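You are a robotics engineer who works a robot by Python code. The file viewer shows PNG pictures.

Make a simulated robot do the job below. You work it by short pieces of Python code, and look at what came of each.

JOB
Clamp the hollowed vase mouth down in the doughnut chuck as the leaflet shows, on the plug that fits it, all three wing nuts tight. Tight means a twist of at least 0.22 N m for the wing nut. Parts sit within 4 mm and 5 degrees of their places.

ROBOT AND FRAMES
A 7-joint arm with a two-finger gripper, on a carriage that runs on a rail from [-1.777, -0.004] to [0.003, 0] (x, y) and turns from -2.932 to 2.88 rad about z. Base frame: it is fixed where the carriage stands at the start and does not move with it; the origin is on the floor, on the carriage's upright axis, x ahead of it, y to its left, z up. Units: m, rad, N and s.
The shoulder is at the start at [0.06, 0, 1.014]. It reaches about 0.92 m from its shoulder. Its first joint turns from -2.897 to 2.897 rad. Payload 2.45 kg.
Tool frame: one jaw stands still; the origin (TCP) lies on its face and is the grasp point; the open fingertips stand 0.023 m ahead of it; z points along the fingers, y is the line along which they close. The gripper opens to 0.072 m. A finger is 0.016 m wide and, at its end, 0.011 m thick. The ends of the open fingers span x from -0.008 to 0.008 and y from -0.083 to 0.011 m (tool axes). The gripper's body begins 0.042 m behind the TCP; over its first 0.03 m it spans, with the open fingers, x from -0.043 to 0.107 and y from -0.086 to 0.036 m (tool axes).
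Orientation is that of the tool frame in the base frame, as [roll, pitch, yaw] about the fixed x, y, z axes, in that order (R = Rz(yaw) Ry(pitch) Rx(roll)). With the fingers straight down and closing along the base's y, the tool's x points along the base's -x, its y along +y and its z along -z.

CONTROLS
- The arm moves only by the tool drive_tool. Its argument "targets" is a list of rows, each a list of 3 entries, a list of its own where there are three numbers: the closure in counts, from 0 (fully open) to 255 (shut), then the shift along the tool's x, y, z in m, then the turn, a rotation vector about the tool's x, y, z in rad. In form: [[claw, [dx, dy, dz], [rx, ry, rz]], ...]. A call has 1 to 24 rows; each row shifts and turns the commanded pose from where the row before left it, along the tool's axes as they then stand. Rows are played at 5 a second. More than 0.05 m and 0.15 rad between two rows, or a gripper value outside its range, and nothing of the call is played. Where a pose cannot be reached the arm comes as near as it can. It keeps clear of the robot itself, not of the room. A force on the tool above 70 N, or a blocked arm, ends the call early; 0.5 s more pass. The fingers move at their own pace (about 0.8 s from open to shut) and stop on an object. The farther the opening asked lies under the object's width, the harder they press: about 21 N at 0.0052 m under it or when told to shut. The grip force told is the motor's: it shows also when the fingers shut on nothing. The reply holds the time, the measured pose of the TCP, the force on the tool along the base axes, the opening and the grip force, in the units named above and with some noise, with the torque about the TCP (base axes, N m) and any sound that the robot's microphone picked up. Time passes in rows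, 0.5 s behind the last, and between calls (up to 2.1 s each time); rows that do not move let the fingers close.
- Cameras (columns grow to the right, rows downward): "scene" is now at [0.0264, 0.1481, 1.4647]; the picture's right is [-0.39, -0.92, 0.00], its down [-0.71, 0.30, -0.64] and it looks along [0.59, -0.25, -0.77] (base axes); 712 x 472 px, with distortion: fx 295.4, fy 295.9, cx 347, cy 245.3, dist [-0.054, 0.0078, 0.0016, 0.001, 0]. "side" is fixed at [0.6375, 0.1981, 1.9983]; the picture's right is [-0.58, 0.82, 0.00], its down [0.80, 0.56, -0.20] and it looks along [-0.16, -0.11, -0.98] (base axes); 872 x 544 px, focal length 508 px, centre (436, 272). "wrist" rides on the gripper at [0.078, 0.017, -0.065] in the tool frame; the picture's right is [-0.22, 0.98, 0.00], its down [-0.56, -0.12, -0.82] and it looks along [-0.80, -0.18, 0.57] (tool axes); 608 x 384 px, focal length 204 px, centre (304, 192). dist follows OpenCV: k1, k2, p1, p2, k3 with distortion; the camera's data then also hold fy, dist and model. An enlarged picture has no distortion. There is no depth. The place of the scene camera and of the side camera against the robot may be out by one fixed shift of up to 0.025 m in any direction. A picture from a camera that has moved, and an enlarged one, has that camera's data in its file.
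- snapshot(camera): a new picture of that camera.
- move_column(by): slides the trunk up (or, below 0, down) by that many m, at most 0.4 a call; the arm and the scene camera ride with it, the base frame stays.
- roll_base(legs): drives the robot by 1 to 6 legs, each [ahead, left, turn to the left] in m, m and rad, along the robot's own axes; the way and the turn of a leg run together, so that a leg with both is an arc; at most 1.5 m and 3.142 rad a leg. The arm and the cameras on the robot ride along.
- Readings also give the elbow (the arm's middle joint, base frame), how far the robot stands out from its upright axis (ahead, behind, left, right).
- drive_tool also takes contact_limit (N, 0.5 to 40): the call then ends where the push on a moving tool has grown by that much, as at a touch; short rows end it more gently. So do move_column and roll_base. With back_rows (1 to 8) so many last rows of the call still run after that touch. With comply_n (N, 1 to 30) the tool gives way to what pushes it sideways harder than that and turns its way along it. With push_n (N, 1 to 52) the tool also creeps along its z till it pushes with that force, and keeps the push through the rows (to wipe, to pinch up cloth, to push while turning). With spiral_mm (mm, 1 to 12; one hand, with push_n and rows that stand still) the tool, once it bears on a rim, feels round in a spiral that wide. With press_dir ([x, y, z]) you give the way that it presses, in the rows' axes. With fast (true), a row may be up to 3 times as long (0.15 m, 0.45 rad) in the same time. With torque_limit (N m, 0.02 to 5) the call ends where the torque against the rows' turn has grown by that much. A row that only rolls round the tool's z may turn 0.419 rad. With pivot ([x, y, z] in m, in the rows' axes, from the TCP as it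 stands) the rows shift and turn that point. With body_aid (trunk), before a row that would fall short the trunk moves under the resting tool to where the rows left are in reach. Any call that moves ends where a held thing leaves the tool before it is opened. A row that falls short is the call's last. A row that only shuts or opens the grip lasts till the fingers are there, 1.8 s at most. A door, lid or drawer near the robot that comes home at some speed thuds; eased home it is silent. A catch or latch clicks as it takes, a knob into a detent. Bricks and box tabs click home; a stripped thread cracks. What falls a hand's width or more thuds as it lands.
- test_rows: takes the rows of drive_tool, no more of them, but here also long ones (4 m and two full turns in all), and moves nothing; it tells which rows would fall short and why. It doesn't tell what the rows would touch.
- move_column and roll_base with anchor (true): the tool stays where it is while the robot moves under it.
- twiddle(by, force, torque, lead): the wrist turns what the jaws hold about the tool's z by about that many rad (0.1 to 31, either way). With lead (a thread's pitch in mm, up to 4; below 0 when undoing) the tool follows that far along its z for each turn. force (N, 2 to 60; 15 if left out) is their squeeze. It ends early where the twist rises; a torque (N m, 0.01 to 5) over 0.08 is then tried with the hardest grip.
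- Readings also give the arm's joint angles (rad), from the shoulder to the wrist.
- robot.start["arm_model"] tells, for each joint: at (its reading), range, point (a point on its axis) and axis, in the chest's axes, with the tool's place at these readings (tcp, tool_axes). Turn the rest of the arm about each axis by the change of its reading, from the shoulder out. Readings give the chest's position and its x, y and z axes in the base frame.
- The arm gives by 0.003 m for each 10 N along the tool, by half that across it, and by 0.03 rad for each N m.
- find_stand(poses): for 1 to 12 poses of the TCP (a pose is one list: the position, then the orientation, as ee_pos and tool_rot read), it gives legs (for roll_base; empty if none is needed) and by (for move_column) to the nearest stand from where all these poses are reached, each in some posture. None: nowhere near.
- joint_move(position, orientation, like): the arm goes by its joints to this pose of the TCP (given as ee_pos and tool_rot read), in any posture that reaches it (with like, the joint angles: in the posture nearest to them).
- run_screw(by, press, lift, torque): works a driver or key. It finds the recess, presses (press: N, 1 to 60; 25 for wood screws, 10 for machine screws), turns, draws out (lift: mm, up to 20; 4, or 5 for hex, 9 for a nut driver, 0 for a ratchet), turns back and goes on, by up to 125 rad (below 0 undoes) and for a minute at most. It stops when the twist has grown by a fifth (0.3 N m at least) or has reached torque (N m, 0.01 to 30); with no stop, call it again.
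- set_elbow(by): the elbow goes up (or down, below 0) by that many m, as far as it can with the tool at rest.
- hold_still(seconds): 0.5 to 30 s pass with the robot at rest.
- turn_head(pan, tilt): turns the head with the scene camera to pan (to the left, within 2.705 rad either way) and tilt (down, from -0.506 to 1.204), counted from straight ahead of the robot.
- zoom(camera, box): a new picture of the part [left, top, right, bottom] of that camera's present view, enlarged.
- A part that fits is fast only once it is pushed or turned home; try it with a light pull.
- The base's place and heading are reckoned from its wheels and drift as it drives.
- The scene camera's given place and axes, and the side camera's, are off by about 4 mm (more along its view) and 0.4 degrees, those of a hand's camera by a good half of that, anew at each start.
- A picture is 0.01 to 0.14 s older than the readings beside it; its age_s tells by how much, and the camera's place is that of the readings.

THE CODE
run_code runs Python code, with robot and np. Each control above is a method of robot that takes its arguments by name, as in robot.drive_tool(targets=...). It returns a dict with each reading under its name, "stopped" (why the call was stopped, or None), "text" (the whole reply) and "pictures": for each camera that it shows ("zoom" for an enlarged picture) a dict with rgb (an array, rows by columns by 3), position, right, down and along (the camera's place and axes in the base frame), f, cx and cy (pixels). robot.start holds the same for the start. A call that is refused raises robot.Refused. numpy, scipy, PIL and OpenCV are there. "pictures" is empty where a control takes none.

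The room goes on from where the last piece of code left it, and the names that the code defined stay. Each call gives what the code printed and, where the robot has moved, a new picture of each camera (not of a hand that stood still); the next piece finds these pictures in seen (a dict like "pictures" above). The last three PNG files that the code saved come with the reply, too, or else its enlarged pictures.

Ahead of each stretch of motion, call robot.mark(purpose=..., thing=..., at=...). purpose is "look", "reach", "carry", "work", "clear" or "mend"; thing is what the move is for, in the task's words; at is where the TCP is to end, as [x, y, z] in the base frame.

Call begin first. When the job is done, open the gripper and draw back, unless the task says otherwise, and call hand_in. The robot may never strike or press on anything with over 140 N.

Request:
begin()

```text
The code runs in /workdir/runs/start0.
t: 0.0
ee_pos: [0.3647, 0.2194, 1.2881]
tool_rot: [-3.141, 0.001, -3.142]
wrist_force: [-0.4, -0.1, -0.1]
wrist_torque: [0.01, 0.08, 0.01]
opening: 0.0722
gripper_force: 0.1
joint angles: [-0.663, 0.037, -0.044, 1.491, -0.648, 1.976, -0.028]
elbow: [0.1008, 0.0307, 1.4211]
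trunk travel left (down, up): [-0.497, 0.093]
robot x, y, heading: [-0.0018, 0.0002, 0.001]
stands out: [0.419, 1.988, 0.278, 0.218]
chest position: [-0.0002, -0.0005, 1.0142]
chest axes: [[1.0, 0.0, 0.0], [0.0, 1.0, 0.0], [0.0, 0.0, 1.0]]
head pan, tilt: [-0.4, 0.873]
at 0 s; pictures: scene, wrist, side
```

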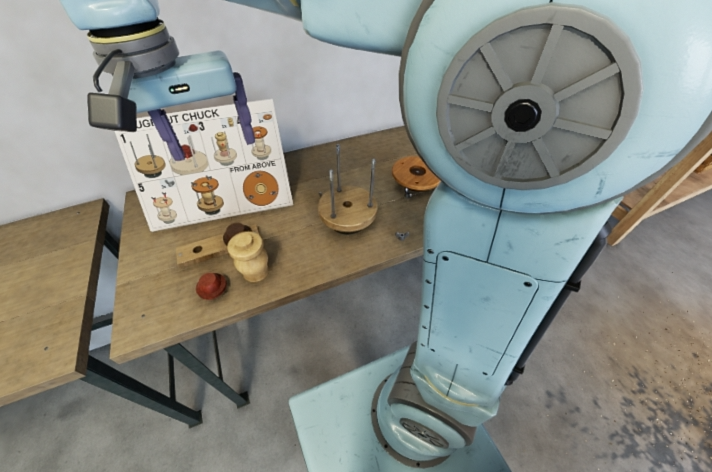

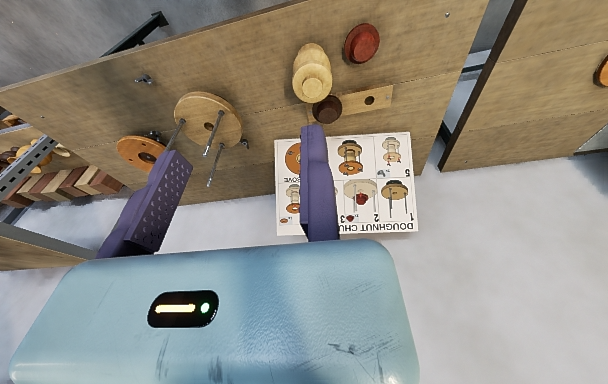

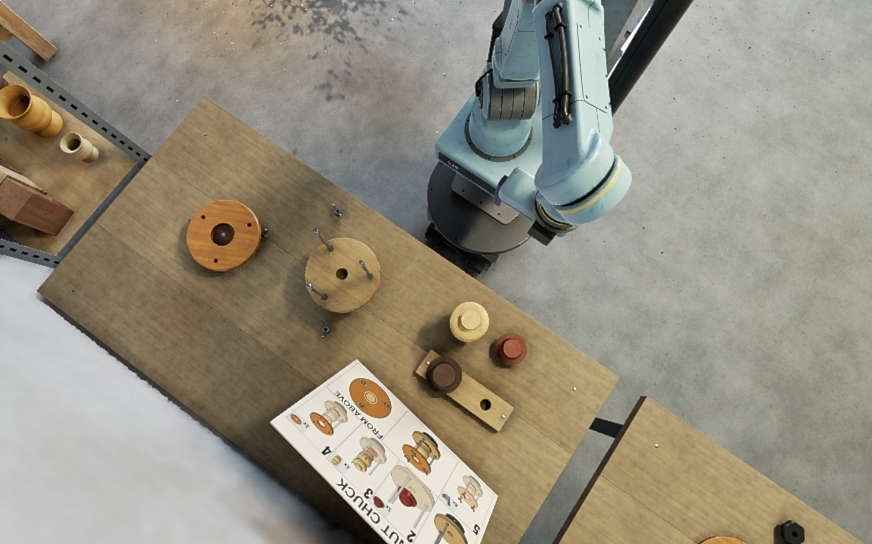

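```python
from PIL import Image
import json
def zoom(cam, box, name):
    r = robot.zoom(camera=cam, box=box)
    p = r['pictures']['zoom']
    Image.fromarray(p['rgb']).save(name)
    return p
print(robot.start.keys())
print(robot.start['arm_model'])
for k,p in robot.start['pictures'].items():
    print(k,{a:b for a,b in p.items() if a!='rgb'})
p=zoom('scene',[110,90,310,240],'a.png'); print(p['rgb'].shape,{a:b for a,b in p.items() if a!='rgb'})
p=zoom('side',[260,350,510,544],'b.png')
p=zoom('wrist',[265,120,430,245],'c.png')
```

```text
dict_keys(['stopped', 'text', 't', 'ee_pos', 'tool_rot', 'wrist_force', 'wrist_torque', 'opening', 'gripper_force', 'joint angles', 'elbow', 'trunk travel left (down, up)', 'robot x, y, heading', 'stands out', 'chest position', 'chest axes', 'head pan, tilt', 'pictures', 'arm_model'])
{'at': [-0.6634, 0.03595, -0.04363, 1.48981, -0.64699, 1.97519, -0.02862], 'range': [[-2.86234, 2.86234], [-1.46608, 2.05949], [-2.56563, 2.56563], [0.03491, 2.56563], [-2.86234, 2.86234], [-2.86234, 2.86234], [-3.00197, 3.00197]], 'point': [[0.06, 0.0, -0.1684], [0.06, 0.0, 0.0], [0.0635, 0.0027, 0.1217], [0.1027, 0.0312, 0.4042], [0.1856, 0.0905, 0.4471], [0.3648, 0.2184, 0.4571], [0.3648, 0.2184, 0.3871]], 'axis': [[0.0, 0.0, -1.0], [-0.6158, 0.7879, 0.0], [0.0284, 0.0222, 0.9994], [-0.5809, 0.814, -0.0016], [0.8131, 0.5804, 0.045], [0.0249, 0.8656, -0.5001], [0.0, 0.0001, -1.0]], 'slides': [False, False, False, False, False, False, False], 'tcp': [0.3648, 0.2184, 0.2755], 'tool_axes': [[-1.0, 0.0001, 0.0], [0.0001, 1.0, 0.0001], [0.0, 0.0001, -1.0]]}
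scene {'position': array([0.0264, 0.1481, 1.4647]), 'right': array([-0.3894, -0.9211,  0.    ]), 'down': array([-0.7055,  0.2983, -0.6429]), 'along': array([ 0.5921, -0.2503, -0.766 ]), 'f': 295.4, 'cx': 347.0, 'cy': 245.3, 'fy': 295.9, 'dist': array([-0.054 ,  0.0078,  0.0016,  0.001 ,  0.    ]), 'model': 'radial', 'age_s': 0.114}
wrist {'position': array([0.2845, 0.2344, 1.3527]), 'right': array([2.166e-01, 9.763e-01, 7.000e-04]), 'down': array([ 0.559 , -0.1246,  0.8198]), 'along': array([ 0.8004, -0.1772, -0.5726]), 'f': 203.8, 'cx': 304.0, 'cy': 192.0, 'age_s': 0.105}
side {'position': array([0.6375, 0.1981, 1.9983]), 'right': array([-0.5753,  0.818 ,  0.    ]), 'down': array([ 0.8022,  0.5642, -0.1955]), 'along': array([-0.1599, -0.1125, -0.9807]), 'f': 507.7, 'cx': 436.0, 'cy': 272.0, 'age_s': 0.085}
(475, 712, 3) {'position': array([0.0264, 0.1481, 1.4647]), 'right': array([-0.3894, -0.9211,  0.    ]), 'down': array([-0.7055,  0.2983, -0.6429]), 'along': array([ 0.5921, -0.2503, -0.766 ]), 'f': 884.5, 'cx': 785.7, 'cy': 490.4, 'age_s': 0.114}
at 0 s; pictures: a.png, b.png, c.png
```

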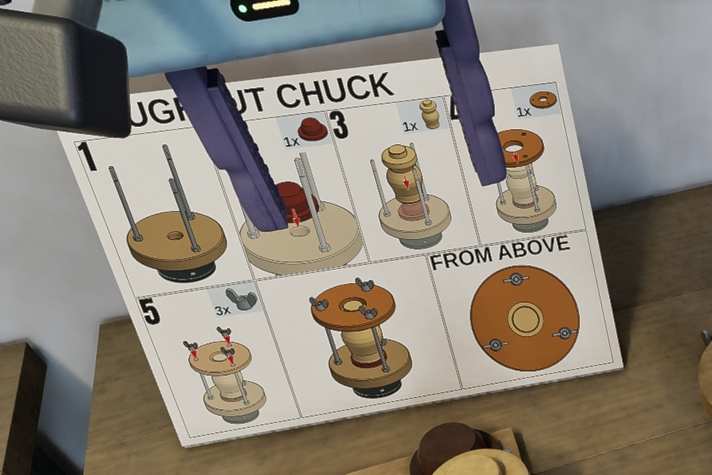

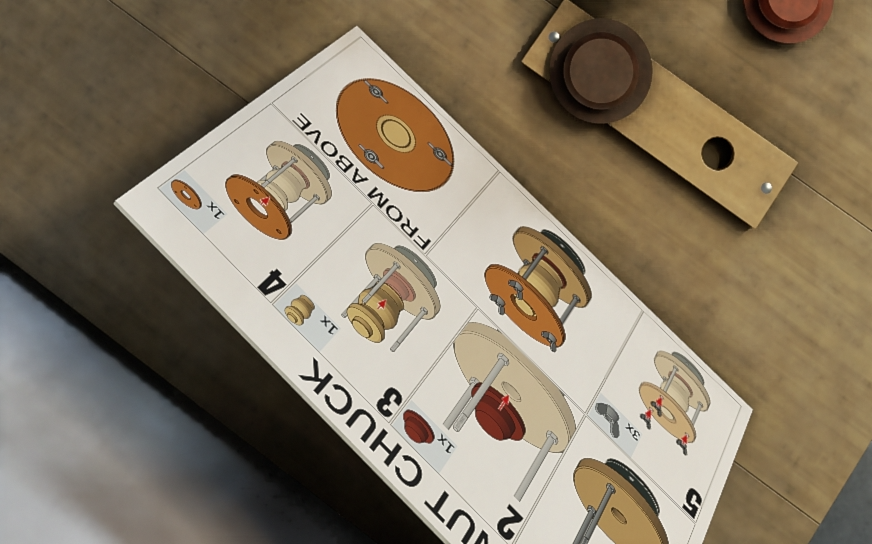

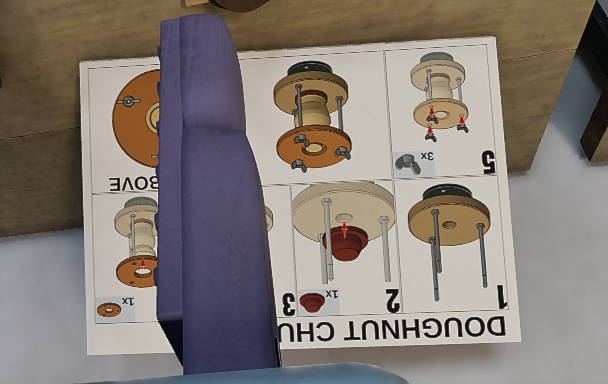

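```python
Z={}
Z['s1']=zoom('side',[410,290,550,410],'a.png')
Z['c1']=zoom('scene',[170,205,290,305],'b.png')
Z['w1']=zoom('wrist',[275,15,405,130],'c.png')
```

```text
at 0 s; pictures: a.png, b.png, c.png
```

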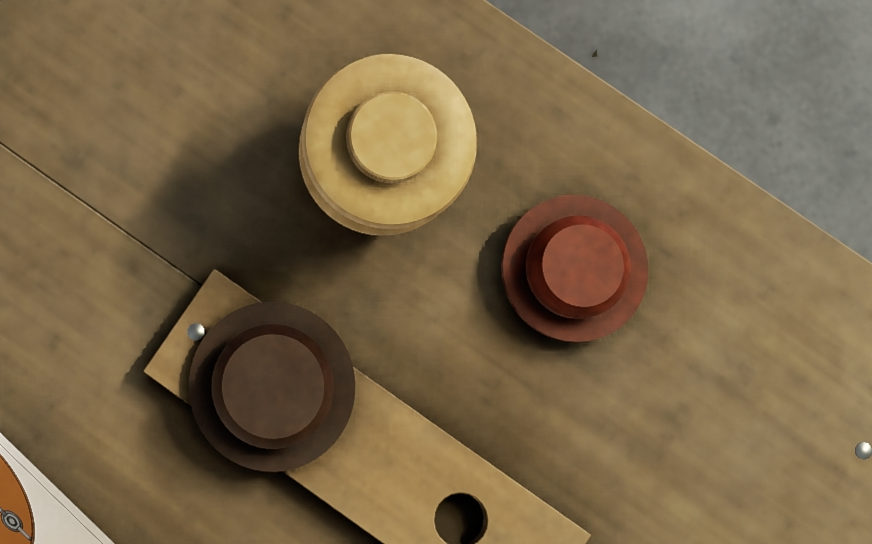

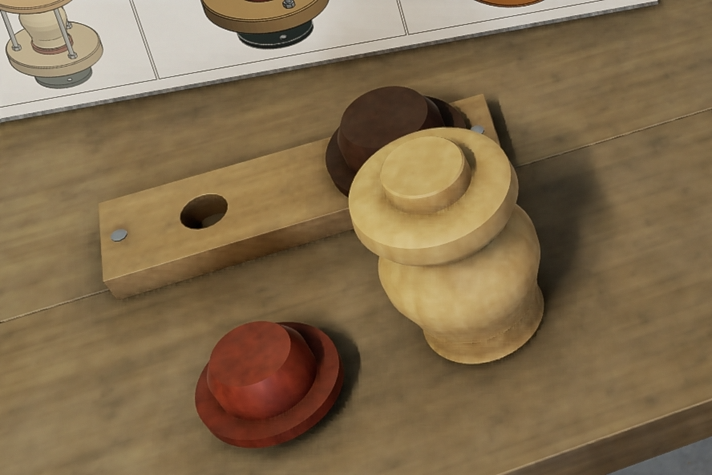

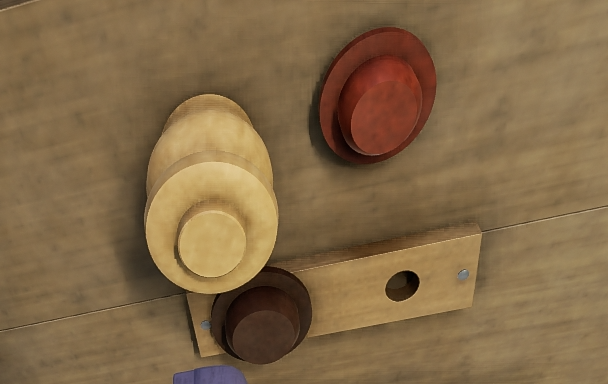

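```python
Z['s2']=zoom('side',[175,185,400,345],'a.png')
Z['c2']=zoom('scene',[300,135,450,250],'b.png')
Z['w2']=zoom('wrist',[105,60,265,195],'c.png')
```

```text
at 0 s; pictures: a.png, b.png, c.png
```

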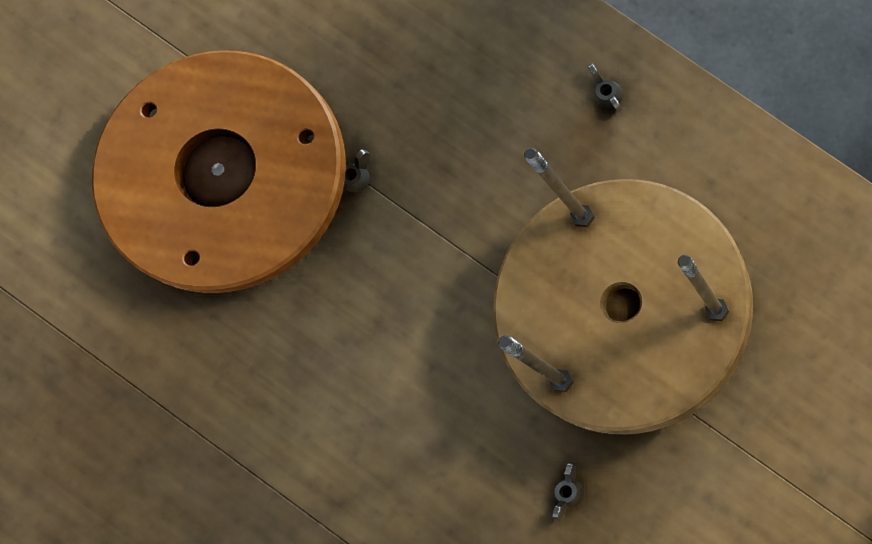

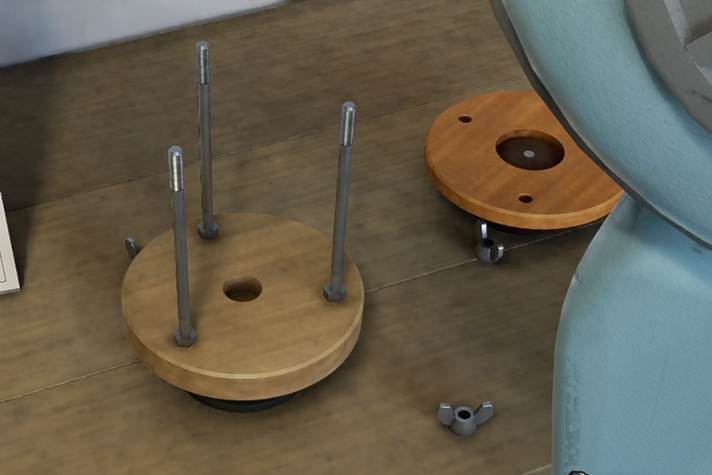

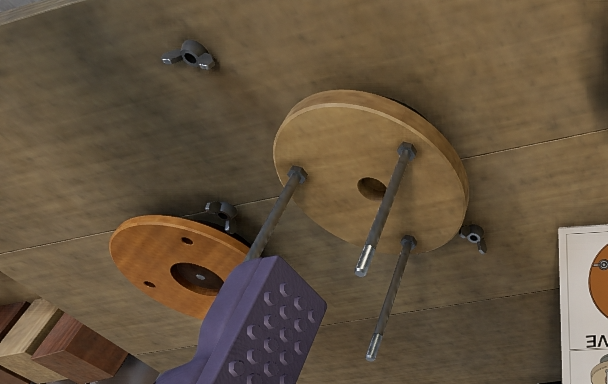

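```python
import cv2
from scipy.spatial.transform import Rotation as Rot
from scipy.optimize import least_squares
def ray(p,u,v):
    d = p['along'] + p['right']*(u-p['cx'])/p['f'] + p['down']*(v-p['cy'])/p['f']
    return np.array(p['position']), d/np.linalg.norm(d)
def proj(p,X):
    X=np.atleast_2d(X)-p['position']
    z=X@p['along']
    return np.stack([p['cx']+p['f']*(X@p['right'])/z, p['cy']+p['f']*(X@p['down'])/z],-1)
def tri(obs):
    A=np.zeros((3,3));b=np.zeros(3);R=[]
    for p,u,v in obs:
        o,d=ray(p,u,v);M=np.eye(3)-np.outer(d,d);A+=M;b+=M@o;R.append((o,M))
    X=np.linalg.solve(A,b)
    return X,[float(np.linalg.norm(M@(X-o))) for o,M in R]
def onz(p,u,v,z):
    o,d=ray(p,u,v);return o+d*(z-o[2])/d[2]
np.set_printoptions(precision=4,suppress=True,linewidth=160)
Z['s3']=zoom('side',[275,220,420,345],'a.png')
Z['c3']=zoom('scene',[305,138,425,240],'b.png')
Z['l1']=zoom('scene',[160,105,280,180],'c.png')
for k in Z: print(k,Z[k]['rgb'].shape,Z[k]['f'],Z[k]['cx'],Z[k]['cy'],Z[k]['position'])
print(tri([(Z['s2'],605,90),(Z['c2'],463,413),(Z['w2'],189,58)]))
print(tri([(Z['s2'],621,302),(Z['c2'],242,289)]))
print(tri([(Z['s1'],461,519),(Z['c1'],204,211),(Z['w1'],402,286)]))
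print(tri([(Z['s1'],393,135),(Z['c1'],422,166),(Z['w1'],212,243)]))
```

```text
s1 (544, 872, 3) 2301.4 236.5 -81.6 [0.6375 0.1981 1.9983]
c1 (475, 712, 3) 1373.2 909.5 192.2 [0.0264 0.1481 1.4647]
w1 (384, 608, 3) 680.6 183.8 591.0 [0.2845 0.2344 1.3527]
s2 (544, 872, 3) 1726.0 940.9 295.8 [0.6375 0.1981 1.9983]
c2 (475, 712, 3) 1202.5 240.1 455.4 [0.0264 0.1481 1.4647]
w2 (384, 608, 3) 579.8 642.5 375.5 [0.2845 0.2344 1.3527]
s3 (544, 872, 3) 2209.3 821.2 226.3 [0.6375 0.1981 1.9983]
c3 (475, 712, 3) 1358.5 272.3 498.8 [0.0264 0.1481 1.4647]
l1 (475, 712, 3) 1660.5 1091.2 830.9 [0.0264 0.1481 1.4647]
(array([ 0.4609, -0.2039,  0.8514]), [0.0060912371199560965, 0.012142195958536613, 0.01689657270521778])
(array([ 0.5822, -0.0892,  0.9187]), [0.0009530698622592789, 0.0009530698622592496])
(array([0.6262, 0.3286, 0.8571]), [0.005409802944338617, 0.010633779585831801, 0.015058956388658807])
(array([0.5054, 0.198 , 0.964 ]), [0.005709249000267675, 0.011300074151885666, 0.01565191675391579])
at 0 s; pictures: a.png, b.png, c.png
```

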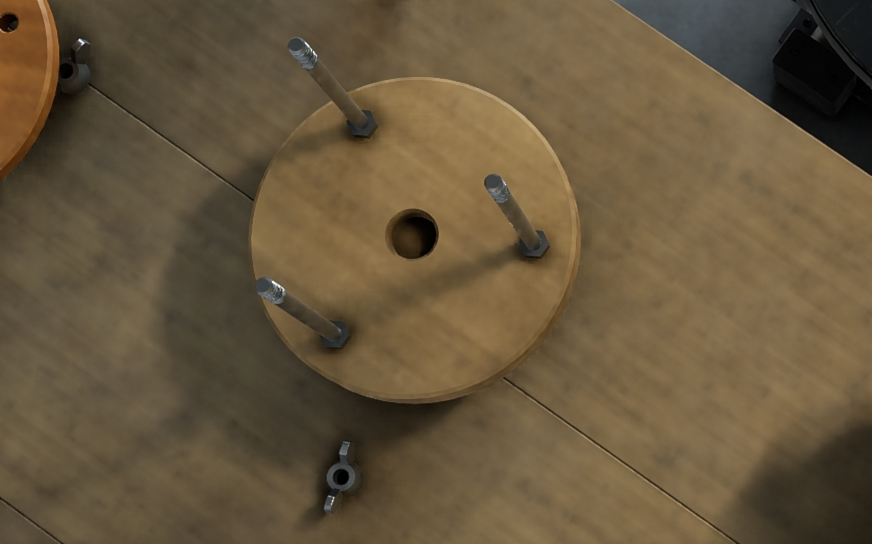

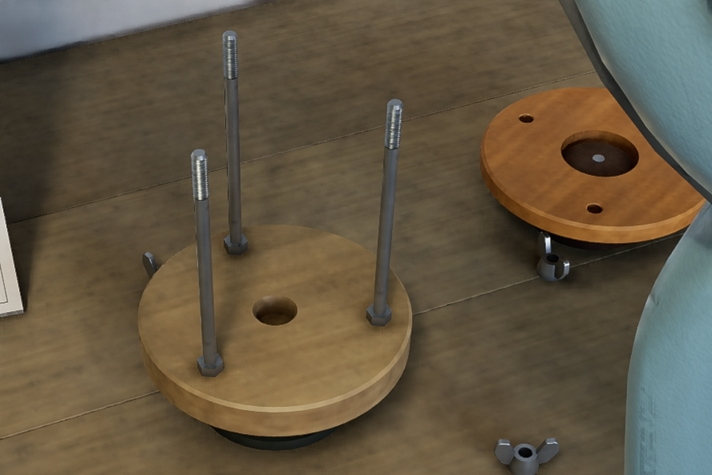

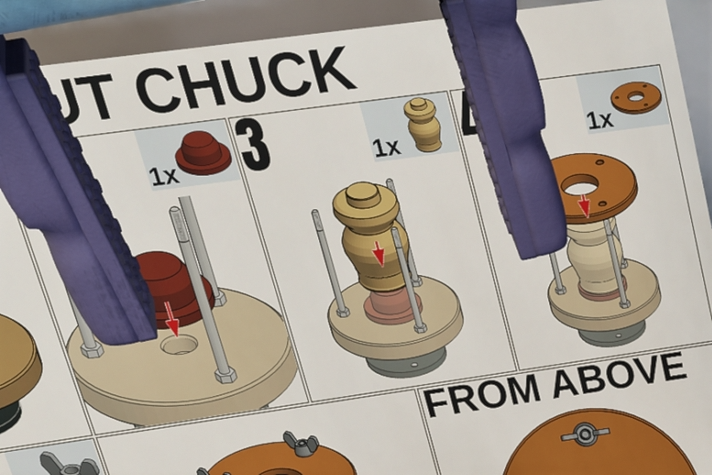

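```python
for i in range(3):
    r=robot.snapshot(camera='wrist'); print(r.keys(), r['text']); p=r['pictures']['wrist']; print({a:b for a,b in p.items() if a!='rgb'})
Z['s4']=zoom('side',[440,340,625,460],'a.png')
Z['c4']=zoom('scene',[100,235,250,370],'b.png')
Z['w4']=zoom('wrist',[340,0,500,120],'c.png')
```

```text
dict_keys(['stopped', 'text', 'taken', 'pictures']) taken
{'position': array([0.2845, 0.2344, 1.3527]), 'right': array([0.2166, 0.9763, 0.0007]), 'down': array([ 0.559 , -0.1246,  0.8198]), 'along': array([ 0.8004, -0.1772, -0.5726]), 'f': 203.8, 'cx': 304.0, 'cy': 192.0, 'age_s': 0.105}
dict_keys(['stopped', 'text', 'taken', 'pictures']) taken
{'position': array([0.2845, 0.2344, 1.3527]), 'right': array([0.2166, 0.9763, 0.0007]), 'down': array([ 0.559 , -0.1246,  0.8198]), 'along': array([ 0.8004, -0.1772, -0.5726]), 'f': 203.8, 'cx': 304.0, 'cy': 192.0, 'age_s': 0.105}
dict_keys(['stopped', 'text', 'taken', 'pictures']) taken
{'position': array([0.2845, 0.2344, 1.3527]), 'right': array([0.2166, 0.9763, 0.0007]), 'down': array([ 0.559 , -0.1246,  0.8198]), 'along': array([ 0.8004, -0.1772, -0.5726]), 'f': 203.8, 'cx': 304.0, 'cy': 192.0, 'age_s': 0.105}
at 0 s; pictures: a.png, b.png, c.png
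```

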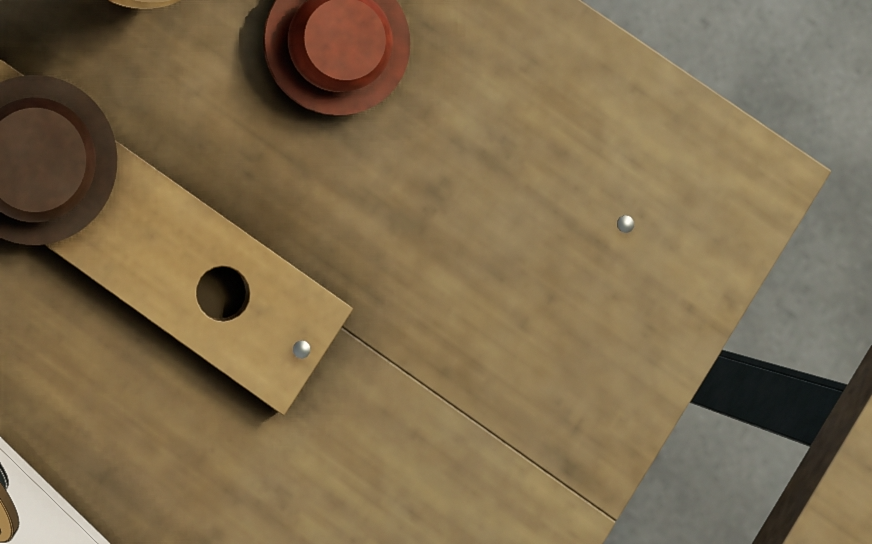

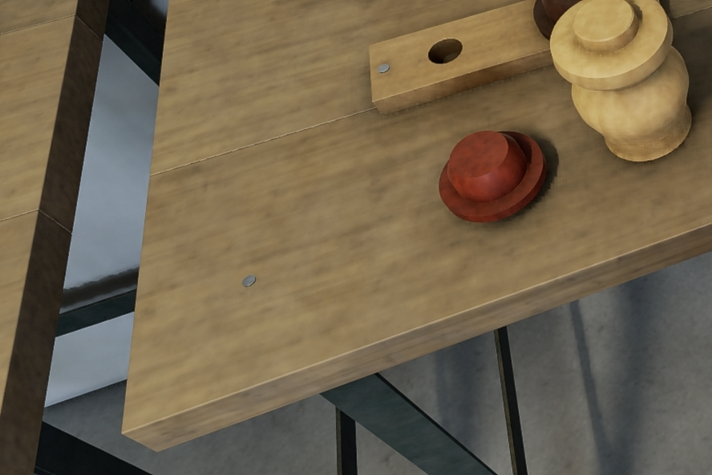

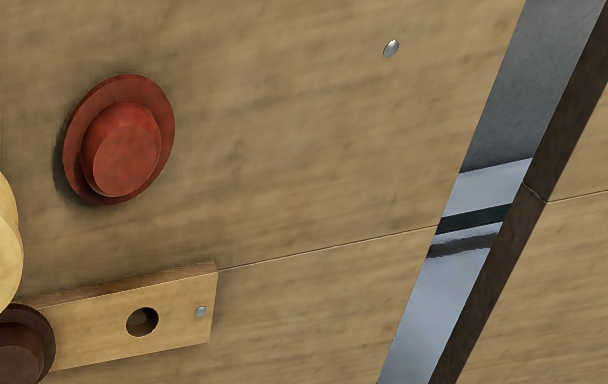

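```python
def zq(cam,box):
    p=robot.zoom(camera=cam,box=box)['pictures']['zoom']; return p
Z['c0']=zq('scene',[110,90,310,240]);Z['s0']=zq('side',[260,350,510,544]);Z['w0']=zq('wrist',[265,120,430,245])
OBS={
'tipA':[('s3',296,45),('c3',395,103)],
'tipB':[('s3',493,182),('c3',199,153),('w2',360,273)],
'tipC':[('s3',264,286),('c3',230,34),('w2',370,358)],
'hole':[('s3',412,234),('c3',275,311)],
'n1':[('s2',605,90),('c3',525,452),('w2',189,58)],
'n3':[('s3',341,477),('w2',474,238)],
'n2':[('c3',552,258),('w2',222,214)],
'rh1':[('s2',306,136),('c3',595,208),('w2',187,240)],
'rh2':[('s2',149,110),('w2',150,284)],
'rh3':[('s2',192,258),('c3',526,119)],
'rscrew':[('s2',217,169),('c3',598,158),('w2',200,277)],
'rack1':[('s1',196,331),('c1',477,130),('w1',206,325)],
'rack2':[('s4',301,349),('c1',120,235),('w1',463,274)],
'rackhole':[('s4',223,293),('c1',204,211),('w1',402,286)],
'tscrew':[('s4',625,223),('c4',249,281),('w4',391,48)],
'tcorner':[('s4',830,171),('c4',122,433)],
'tseam':[('s4',615,521),('c4',149,175),('w4',438,226)],
'vtop':[('s1',393,135),('c1',422,166),('w1',212,243)],
'redtop':[('s1',583,265),('c1',249,353),('w1',384,118)],
'darktop':[('s1',273,386),('w1',263,335)],
'Ltr':[('s0',114,204),('c0',558,44),('w0',87,354)],
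'Lbr':[('s0',358,26),('c0',623,367),('w0',80,62)],
'Lbl':[('s0',752,408),('c0',183,446),('w0',495,37)],
'Ln':[('s0',376,91),('c0',565,332),('w0',128,101)],
}
def corr(p,dt,dr):
    R=Rot.from_rotvec(dr).as_matrix()
    q=dict(p); q['position']=p['position']+dt
    for k in('right','down','along'): q[k]=R@p[k]
    return q
names=list(OBS)
X0=np.array([tri([(Z[k],u,v) for k,u,v in OBS[n]])[0] for n in names])
def cams(x):
    return {'s':(x[0:3]+x[3:6],x[6:9]),'c':(x[0:3]+x[9:12],x[12:15]),'w':(x[15:18],x[18:21])}
def res(x):
    C=cams(x);X=x[21:].reshape(-1,3);r=[]
    for n,P in zip(names,X):
        for k,u,v in OBS[n]:
            r+=list((proj(corr(Z[k],*C[k[0]]),P)[0]-[u,v])/0.8)
    r+=list(x[0:3]/0.02)+list(x[3:6]/0.003)+list(x[6:9]/0.005)+list(x[9:12]/0.003)+list(x[12:15]/0.005)+list(x[15:18]/0.0017)+list(x[18:21]/0.003)
    g=lambda n:X[names.index(n)]
    for a,b in [('tipA','tipB'),('tipA','tipC'),('n1','n3'),('n1','n2'),('rh1','rh2'),('rh1','rh3'),('rack1','rack2'),('tcorner','tseam'),('Lbr','Lbl')]:
        r.append((g(a)[2]-g(b)[2])/0.0003)
    return np.array(r)
s=least_squares(res,np.r_[np.zeros(21),X0.ravel()],loss='soft_l1',x_scale=0.01)
print(s.cost,s.x[:21].reshape(-1,3))
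P0=dict(zip(names,s.x[21:].reshape(-1,3)))
C0=cams(s.x)
for n in names: print(n,P0[n],[np.round(proj(corr(Z[k],*C0[k[0]]),P0[n])[0]-[u,v],1).tolist() for k,u,v in OBS[n]])
```

```text
11.800643253265248 [[-0.0207  0.008  -0.0049]
 [ 0.001  -0.0017 -0.0012]
 [ 0.0048 -0.0001 -0.002 ]
 [-0.0014  0.002   0.001 ]
 [ 0.0035  0.0033 -0.0013]
 [ 0.0001 -0.0001  0.    ]
 [-0.0013 -0.0006  0.0031]]
tipA [ 0.5311 -0.1327  1.0571] [[0.1, 0.1], [0.2, -0.1]]
tipB [ 0.531  -0.0255  1.0571] [[-0.1, 0.3], [-0.1, 0.0], [-0.4, -0.4]]
tipC [ 0.6238 -0.0787  1.057 ] [[-0.1, -0.2], [-0.6, 0.0], [-0.3, 0.1]]
hole [ 0.5616 -0.0792  0.9084] [[0.2, 0.2], [0.3, -0.1]]
n1 [ 0.4459 -0.193   0.8516] [[0.3, -0.6], [0.3, -0.6], [1.2, -0.2]]
n3 [ 0.6812 -0.0473  0.8516] [[0.0, 0.1], [-0.2, -0.0]]
n2 [ 0.5928 -0.2983  0.8517] [[0.3, 0.6], [0.4, 0.7]]
rh1 [ 0.5912 -0.3234  0.8876] [[-0.2, 0.1], [-0.2, 0.6], [-0.4, 0.2]]
rh2 [ 0.6371 -0.4199  0.8876] [[-0.0, 0.3], [-0.3, -0.1]]
rh3 [ 0.6981 -0.332   0.8876] [[0.1, -0.2], [-0.2, -0.3]]
rscrew [ 0.6425 -0.3588  0.8838] [[0.2, 0.3], [0.5, -0.4], [0.1, -0.4]]
rack1 [0.6114 0.181  0.8577] [[-0.4, 0.2], [-0.2, 0.5], [-0.3, -0.4]]
rack2 [0.6111 0.3807 0.8576] [[-0.2, -0.5], [-0.7, -0.1], [-0.0, 0.3]]
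rackhole [0.6111 0.336  0.8571] [[-0.3, -0.1], [-0.2, -0.1], [0.2, -0.2]]
tscrew [0.4708 0.4807 0.8396] [[0.0, 0.1], [0.2, -0.2], [0.1, -0.1]]
tcorner [0.3915 0.5501 0.839 ] [[0.1, -0.3], [-0.3, -0.5]]
tseam [0.5913 0.5506 0.8391] [[0.1, 0.4], [0.3, 0.2], [-0.3, -0.3]]
vtop [0.4908 0.2057 0.9646] [[0.2, -0.1], [0.1, 0.5], [-0.0, 1.4]]
redtop [0.4801 0.3152 0.8835] [[0.4, 0.2], [0.5, -0.2], [0.1, -0.1]]
darktop [0.6114 0.226  0.8856] [[-0.1, -0.1], [0.2, -0.0]]
Ltr [0.8452 0.0266 1.1028] [[-0.1, -0.2], [0.1, 0.2], [0.6, 0.3]]
Lbr [0.6937 0.0485 0.8446] [[-0.2, -0.1], [-0.3, 0.1], [-0.0, -0.0]]
Lbl [0.7513 0.4631 0.8446] [[0.0, 0.0], [-0.2, -0.1], [-0.3, -0.2]]
Ln [0.7223 0.0941 0.8834] [[-0.2, -0.2], [-0.1, 0.3], [0.2, 0.3]]
at 0 s; pictures: 020_zoom.png, 021_zoom.png, 022_zoom.png
```

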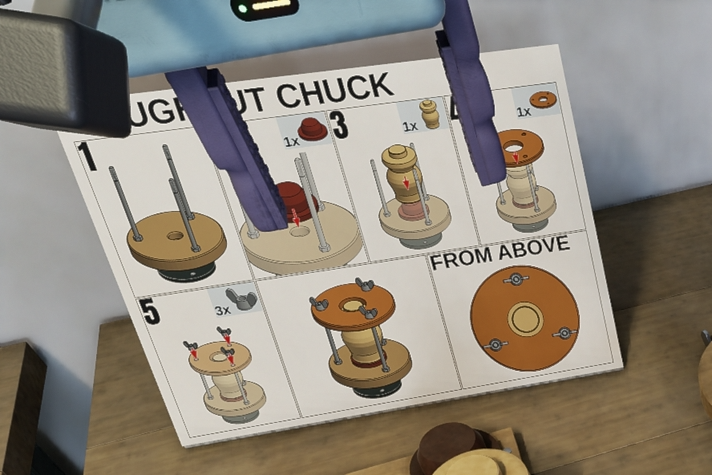

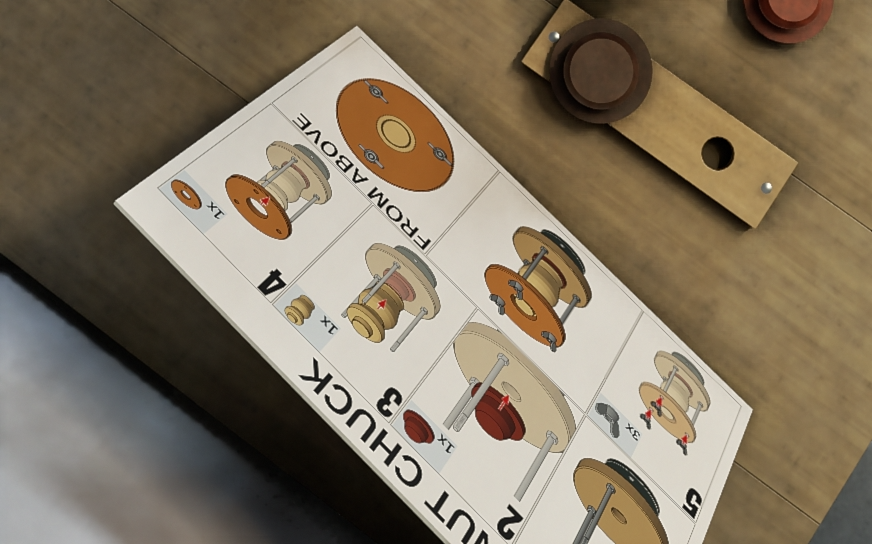

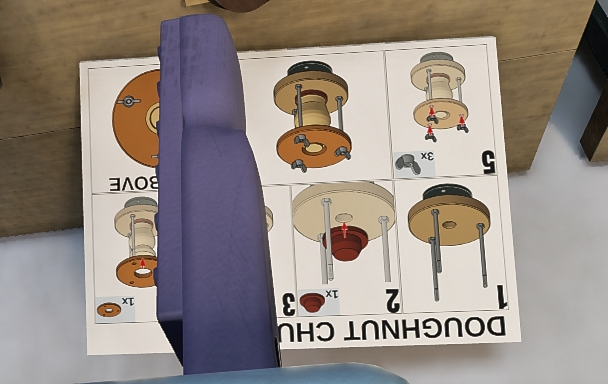

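```python
def K(k): return corr(Z[k],*C0[k[0]])
Z['sr']=zq('side',[480,325,545,375]);Z['cr']=zq('scene',[185,262,240,308]);Z['wr']=zq('wrist',[335,15,390,72])
def crop(p,X,half,scale):
    c=proj(p,X)[0]; x0=int(round(c[0]-half)); y0=int(round(c[1]-half))
    M=np.array([[scale,0,-x0*scale+(scale-1)/2],[0,scale,-y0*scale+(scale-1)/2]],float)
    n=int(2*half*scale)
    im=cv2.warpAffine(p['rgb'],M,(n,n),flags=cv2.INTER_CUBIC)
    q=dict(p);q['rgb']=im;q['f']=p['f']*scale;q['cx']=p['cx']*scale+M[0,2];q['cy']=p['cy']*scale+M[1,2]
    return q
def gam(im,g=0.7): return (255*(im/255.)**g).astype(np.uint8)
Q={k:crop(K(k),P0['redtop']-[0,0,0.015],125,3) for k in('sr','cr','wr')}
for k,n in zip(Q,'abc'):
    print(k,Z[k]['f']); Image.fromarray(gam(Q[k]['rgb'])).save(n+'.png')
```

```text
sr 5523.3
cr 2989.8
wr 1373.2
at 0 s; pictures: a.png, b.png, c.png
```

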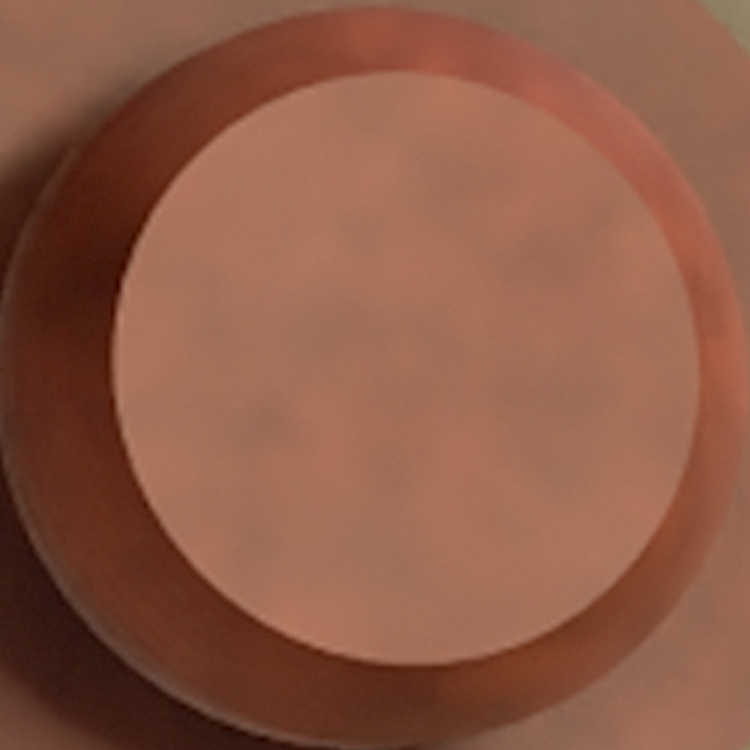

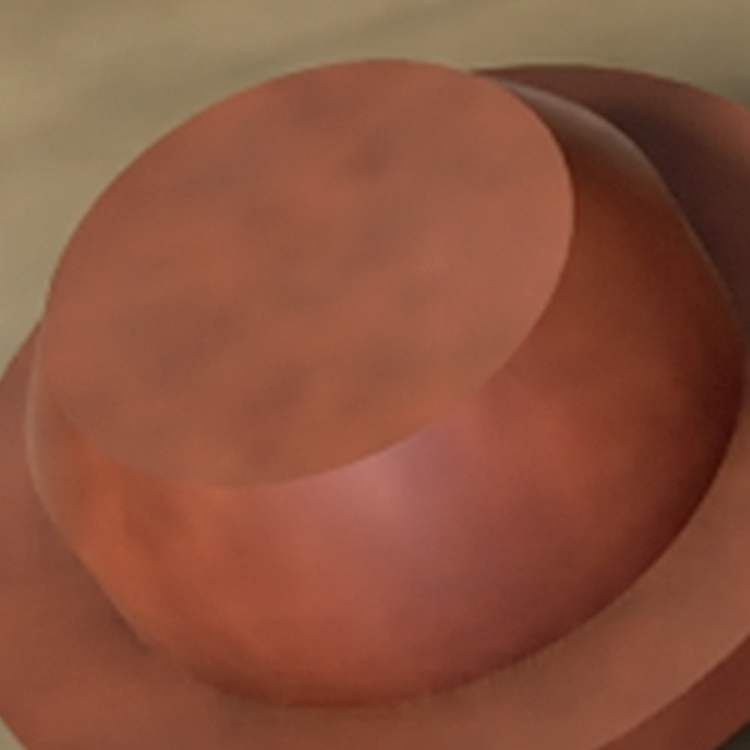

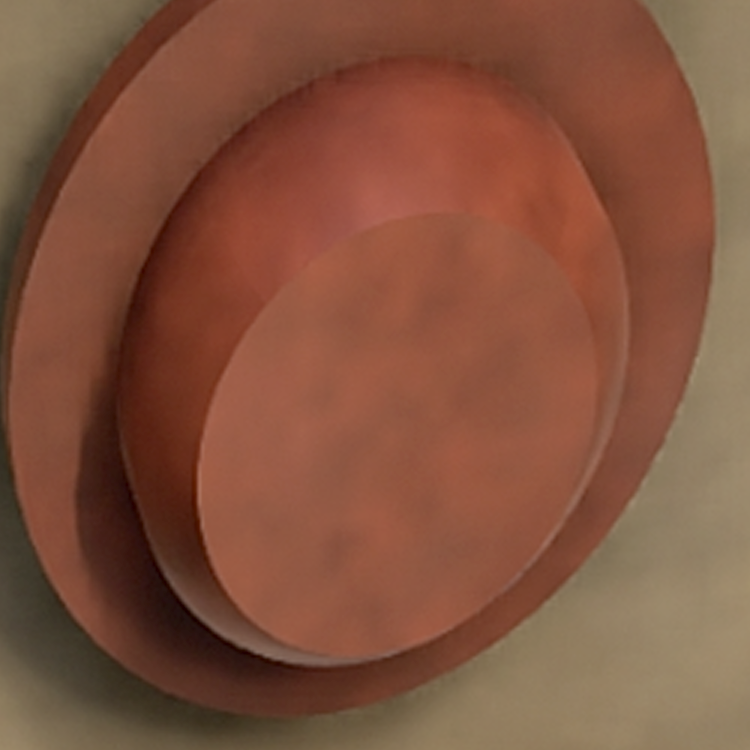

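```python
from scipy.ndimage import map_coordinates, gaussian_filter
def circ(c,r,n=(0,0,1),N=90,th=None):
    n=np.array(n,float);n/=np.linalg.norm(n)
    a=np.cross([0,1,0] if abs(n[1])<0.9 else [0,0,1],n);a/=np.linalg.norm(a);b=np.cross(n,a)
    t=np.linspace(0,2*np.pi,N,endpoint=False) if th is None else th
    return np.array(c)+r*(np.outer(np.cos(t),a)+np.outer(np.sin(t),b))
def edges(p,c,r,n=(0,0,1),w=6,N=120,thr=3.0,sel=None):
    uv=proj(p,circ(c,r,n,N)); t=np.roll(uv,-1,0)-np.roll(uv,1,0); nn=np.stack([t[:,1],-t[:,0]],1); nn/=np.linalg.norm(nn,axis=1)[:,None]
    im=cv2.GaussianBlur(p['rgb'].astype(np.float32),(0,0),0.9)
    s=np.arange(-w,w+.01,0.25);out=[]
    H,W=im.shape[:2]
    for i,(a,b) in enumerate(zip(uv,nn)):
        if sel is not None and not sel(a,i*2*np.pi/N): continue
        q=a+s[:,None]*b
        if q.min()<1 or q[:,0].max()>W-2 or q[:,1].max()>H-2: continue
        v=np.stack([map_coordinates(im[...,k],[q[:,1],q[:,0]],order=1) for k in range(3)],1)
        g=np.linalg.norm(v[4:]-v[:-4],axis=1);j=g.argmax()
        if g[j]>thr and 0<j<len(g)-1: out.append(q[j+2])
    return np.array(out).reshape(-1,2)
def cres(p,E,c,r,n=(0,0,1)):
    if len(E)==0: return np.zeros(0)
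    n=np.array(n,float);n/=np.linalg.norm(n)
    def rad(E):
        d=p['along']+np.outer((E[:,0]-p['cx'])/p['f'],p['right'])+np.outer((E[:,1]-p['cy'])/p['f'],p['down'])
        t=((np.array(c)-p['position'])@n)/(d@n)
        return np.linalg.norm(p['position']+d*t[:,None]-c,axis=1)
    r0=rad(E);g=np.hypot(rad(E+[.1,0])-r0,rad(E+[0,.1])-r0)/.1
    return (r0-r)/g
def fitc(ps,c,r,n=(0,0,1),free_n=False,fix_z=False,fix_r=False,ws=(8,4,2),sel=None,verbose=True):
    x=np.r_[c,r,n[0]/n[2],n[1]/n[2]];x0=x.copy()
    for w in ws:
        Es=[edges(p,x[:3],x[3],(x[4],x[5],1),w,sel=sel) for p in ps]
        def f(y):
            rr=[cres(p,E,y[:3],y[3],(y[4],y[5],1)) for p,E in zip(ps,Es)]
            if not free_n: rr.append((y[4:]-x0[4:])*1e5)
            if fix_z: rr.append([(y[2]-x0[2])*1e6])
            if fix_r: rr.append([(y[3]-x0[3])*1e6])
            return np.concatenate(rr)
        s=least_squares(f,x,loss='soft_l1',f_scale=0.4,x_scale=[.001]*4+[.02]*2);x=s.x
    if verbose: print('circle',x,'n',[len(E) for E in Es],'med',np.round(np.median(abs(s.fun)),2))
    return x
def draw(p,curves,name=None,g=0.8,pts=()):
    im=gam(p['rgb'],g).copy()
    for cv in curves:
        for u,v in proj(p,cv):
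            if abs(u)<5000 and abs(v)<5000: cv2.circle(im,(int(round(u*16)),int(round(v*16))),10,(0,255,255),-1,cv2.LINE_AA,4)
    for X in pts:
        u,v=proj(p,X)[0]; cv2.drawMarker(im,(int(round(u)),int(round(v))),(0,255,0),cv2.MARKER_CROSS,9,1)
    if name: Image.fromarray(im).save(name)
    return im
ps=[K(k) for k in('s1','c1','w1')]
rt=fitc(ps,P0['redtop'],0.0205,free_n=True)
rf=fitc(ps,P0['redtop']-[0,0,.022],0.037,free_n=True,ws=(5,3,2))
dt=fitc([K('s1'),K('w1')],P0['darktop'],0.025,ws=(4,3,2))
df=fitc([K('s1'),K('w1')],P0['darktop']-[0,0,.022],0.041,ws=(4,3,2))
vt=fitc(ps,P0['vtop'],0.020,ws=(4,3,2))
for k,n in zip(('sr','cr','wr'),'abc'):
    draw(K(k),[circ(rt[:3],rt[3]),circ(rf[:3],rf[3]),circ(rf[:3],0.0255),circ(rt[:3]-[0,0,.008],0.0255),circ(rf[:3]-[0,0,.006],rf[3])],n+'.png')
```

```text
circle [ 0.4802  0.3149  0.8833  0.0194  0.0057 -0.0044] n [120, 103, 109] med 0.21
circle [0.4803 0.3149 0.859  0.0355 0.0064 0.0051] n [117, 100, 114] med 0.26
circle [ 0.6115  0.2258  0.8893  0.024   0.     -0.    ] n [120, 108] med 0.21
circle [0.6115 0.2258 0.865  0.04   0.     0.    ] n [110, 73] med 0.23
circle [ 0.4907  0.2058  0.9645  0.0195 -0.      0.    ] n [118, 119, 120] med 0.41
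at 0 s; pictures: a.png, b.png, c.png
```

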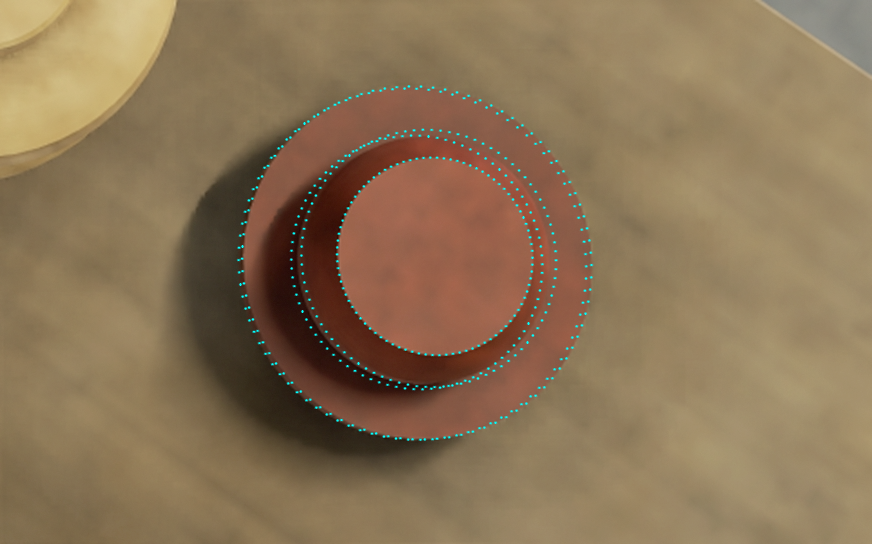

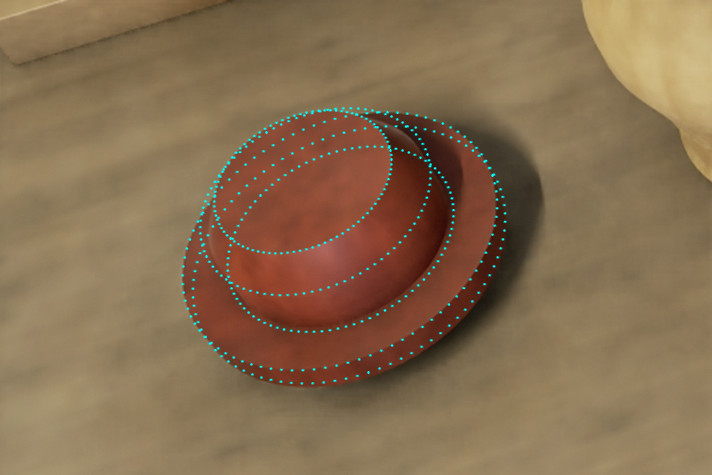

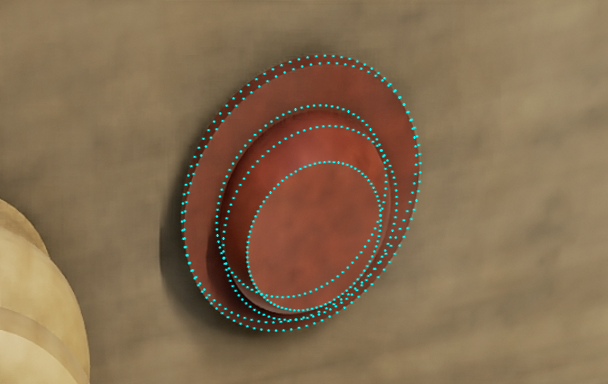

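```python
Z['cv']=zq('scene',[215,222,285,288])
V=vt[:3]
vm=fitc([K('cv')],[V[0],V[1],0.839],0.031,fix_z=True,sel=lambda a,t:a[1]>proj(K('cv'),[V[0],V[1],0.839])[0][1]+10,ws=(10,5,3))
vs=fitc([K('s1'),K('c1'),K('w1')],V-[0,0,.012],0.039,ws=(4,3,2))
draw(K('cv'),[circ(V,vt[3]),circ(vm[:3],vm[3]),circ(vs[:3],vs[3])],'a.png',g=1)
Z['sg']=zq('side',[175,192,285,280]);Z['cg']=zq('scene',[385,148,450,205])
rc=(P0['rh1']+P0['rh2']+P0['rh3'])/3
print(rc,[ (np.linalg.norm(P0[k]-rc),np.degrees(np.arctan2(*(P0[k]-rc)[1::-1]))) for k in('rh1','rh2','rh3')])
cc=(P0['tipA']+P0['tipB']+P0['tipC'])/3
print(cc,[ (np.linalg.norm(P0[k]-cc),np.degrees(np.arctan2(*(P0[k]-cc)[1::-1]))) for k in('tipA','tipB','tipC')])
ri=fitc([K('sg'),K('cg')],rc,0.026,ws=(5,3,2))
ro=fitc([K('sg'),K('cg')],rc,0.079,ws=(5,3,2))
rh=[fitc([K('sg'),K('cg')] if k!='rh2' else [K('sg')],P0[k],0.005,fix_z=True,ws=(4,3,2)) for k in('rh1','rh2','rh3')]
ch=fitc([K('s3'),K('c3')],P0['hole'],0.013,ws=(4,3,2))
for k,n in (('sg','b'),('cg','c')): draw(K(k),[circ(ri[:3],ri[3],N=30),circ(ro[:3],ro[3],N=40),circ(ro[:3]-[0,0,.012],ro[3],N=40),circ(ri[:3]-[0,0,.012],ri[3],N=30)],n+'.png')
```

```text
circle [ 0.4933  0.2063  0.839   0.0327 -0.     -0.    ] n [51] med 0.12
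circle [ 0.4909  0.2056  0.9506  0.0385  0.     -0.    ] n [114, 118, 118] med 0.26
[ 0.6421 -0.3584  0.8876] [(np.float64(0.06183576309550802), np.float64(145.47789222329703)), (np.float64(0.06165431867390056), np.float64(-94.68267914539186)), (np.float64(0.061895044490260835), np.float64(25.25226286831))]
[ 0.562  -0.079   1.0571] [(np.float64(0.061968703635153874), np.float64(-119.85505770040464)), (np.float64(0.061824103425316405), np.float64(120.06232340688472)), (np.float64(0.06181922667555746), np.float64(0.21976169946646393))]
circle [ 0.6424 -0.3588  0.8879  0.0269 -0.      0.    ] n [120, 120] med 0.18
circle [ 0.6424 -0.3588  0.8879  0.0799  0.     -0.    ] n [107, 81] med 0.16
circle [ 0.5912 -0.3229  0.8876  0.0051  0.     -0.    ] n [112, 120] med 0.36
circle [ 0.6368 -0.42    0.8876  0.0051 -0.     -0.    ] n [119] med 0.25
circle [ 0.6982 -0.3322  0.8876  0.005   0.     -0.    ] n [120, 120] med 0.37
circle [ 0.5618 -0.0792  0.9092  0.0132 -0.      0.    ] n [110, 99] med 0.38
at 0 s; pictures: a.png, b.png, c.png
```

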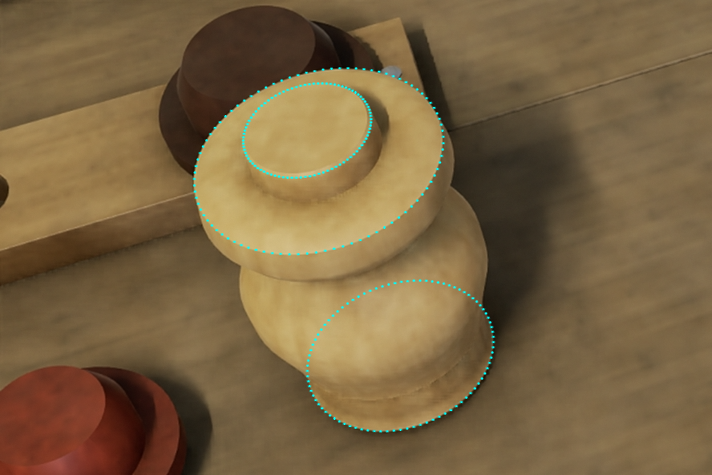

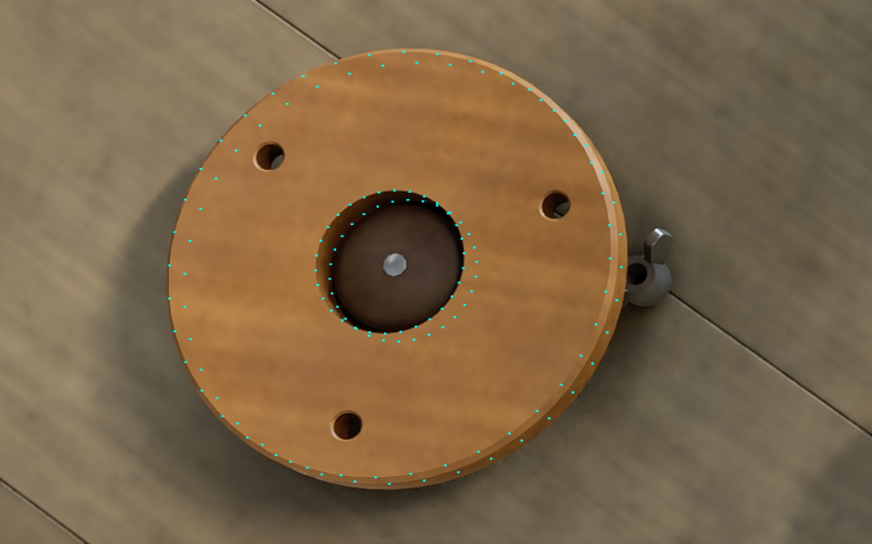

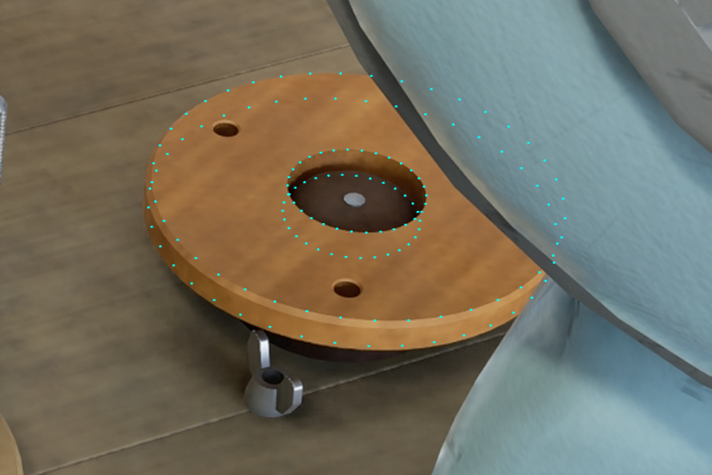

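```python
Z['ch']=zoom('scene',[55,0,275,170],'a.png')
Z['sh']=zoom('side',[480,140,650,260],'b.png')
Z['wh']=zoom('wrist',[0,100,450,384],'c.png')
for k in('ch','sh','wh'): print({a:b for a,b in Z[k].items() if a in('f','cx','cy')})
```

```text
{'f': 731.2, 'cx': 840.2, 'cy': 662.4}
{'f': 2301.4, 'cx': -148.8, 'cy': 598.4}
{'f': 275.4, 'cx': 410.7, 'cy': 124.6}
at 0 s; pictures: a.png, b.png, c.png
```

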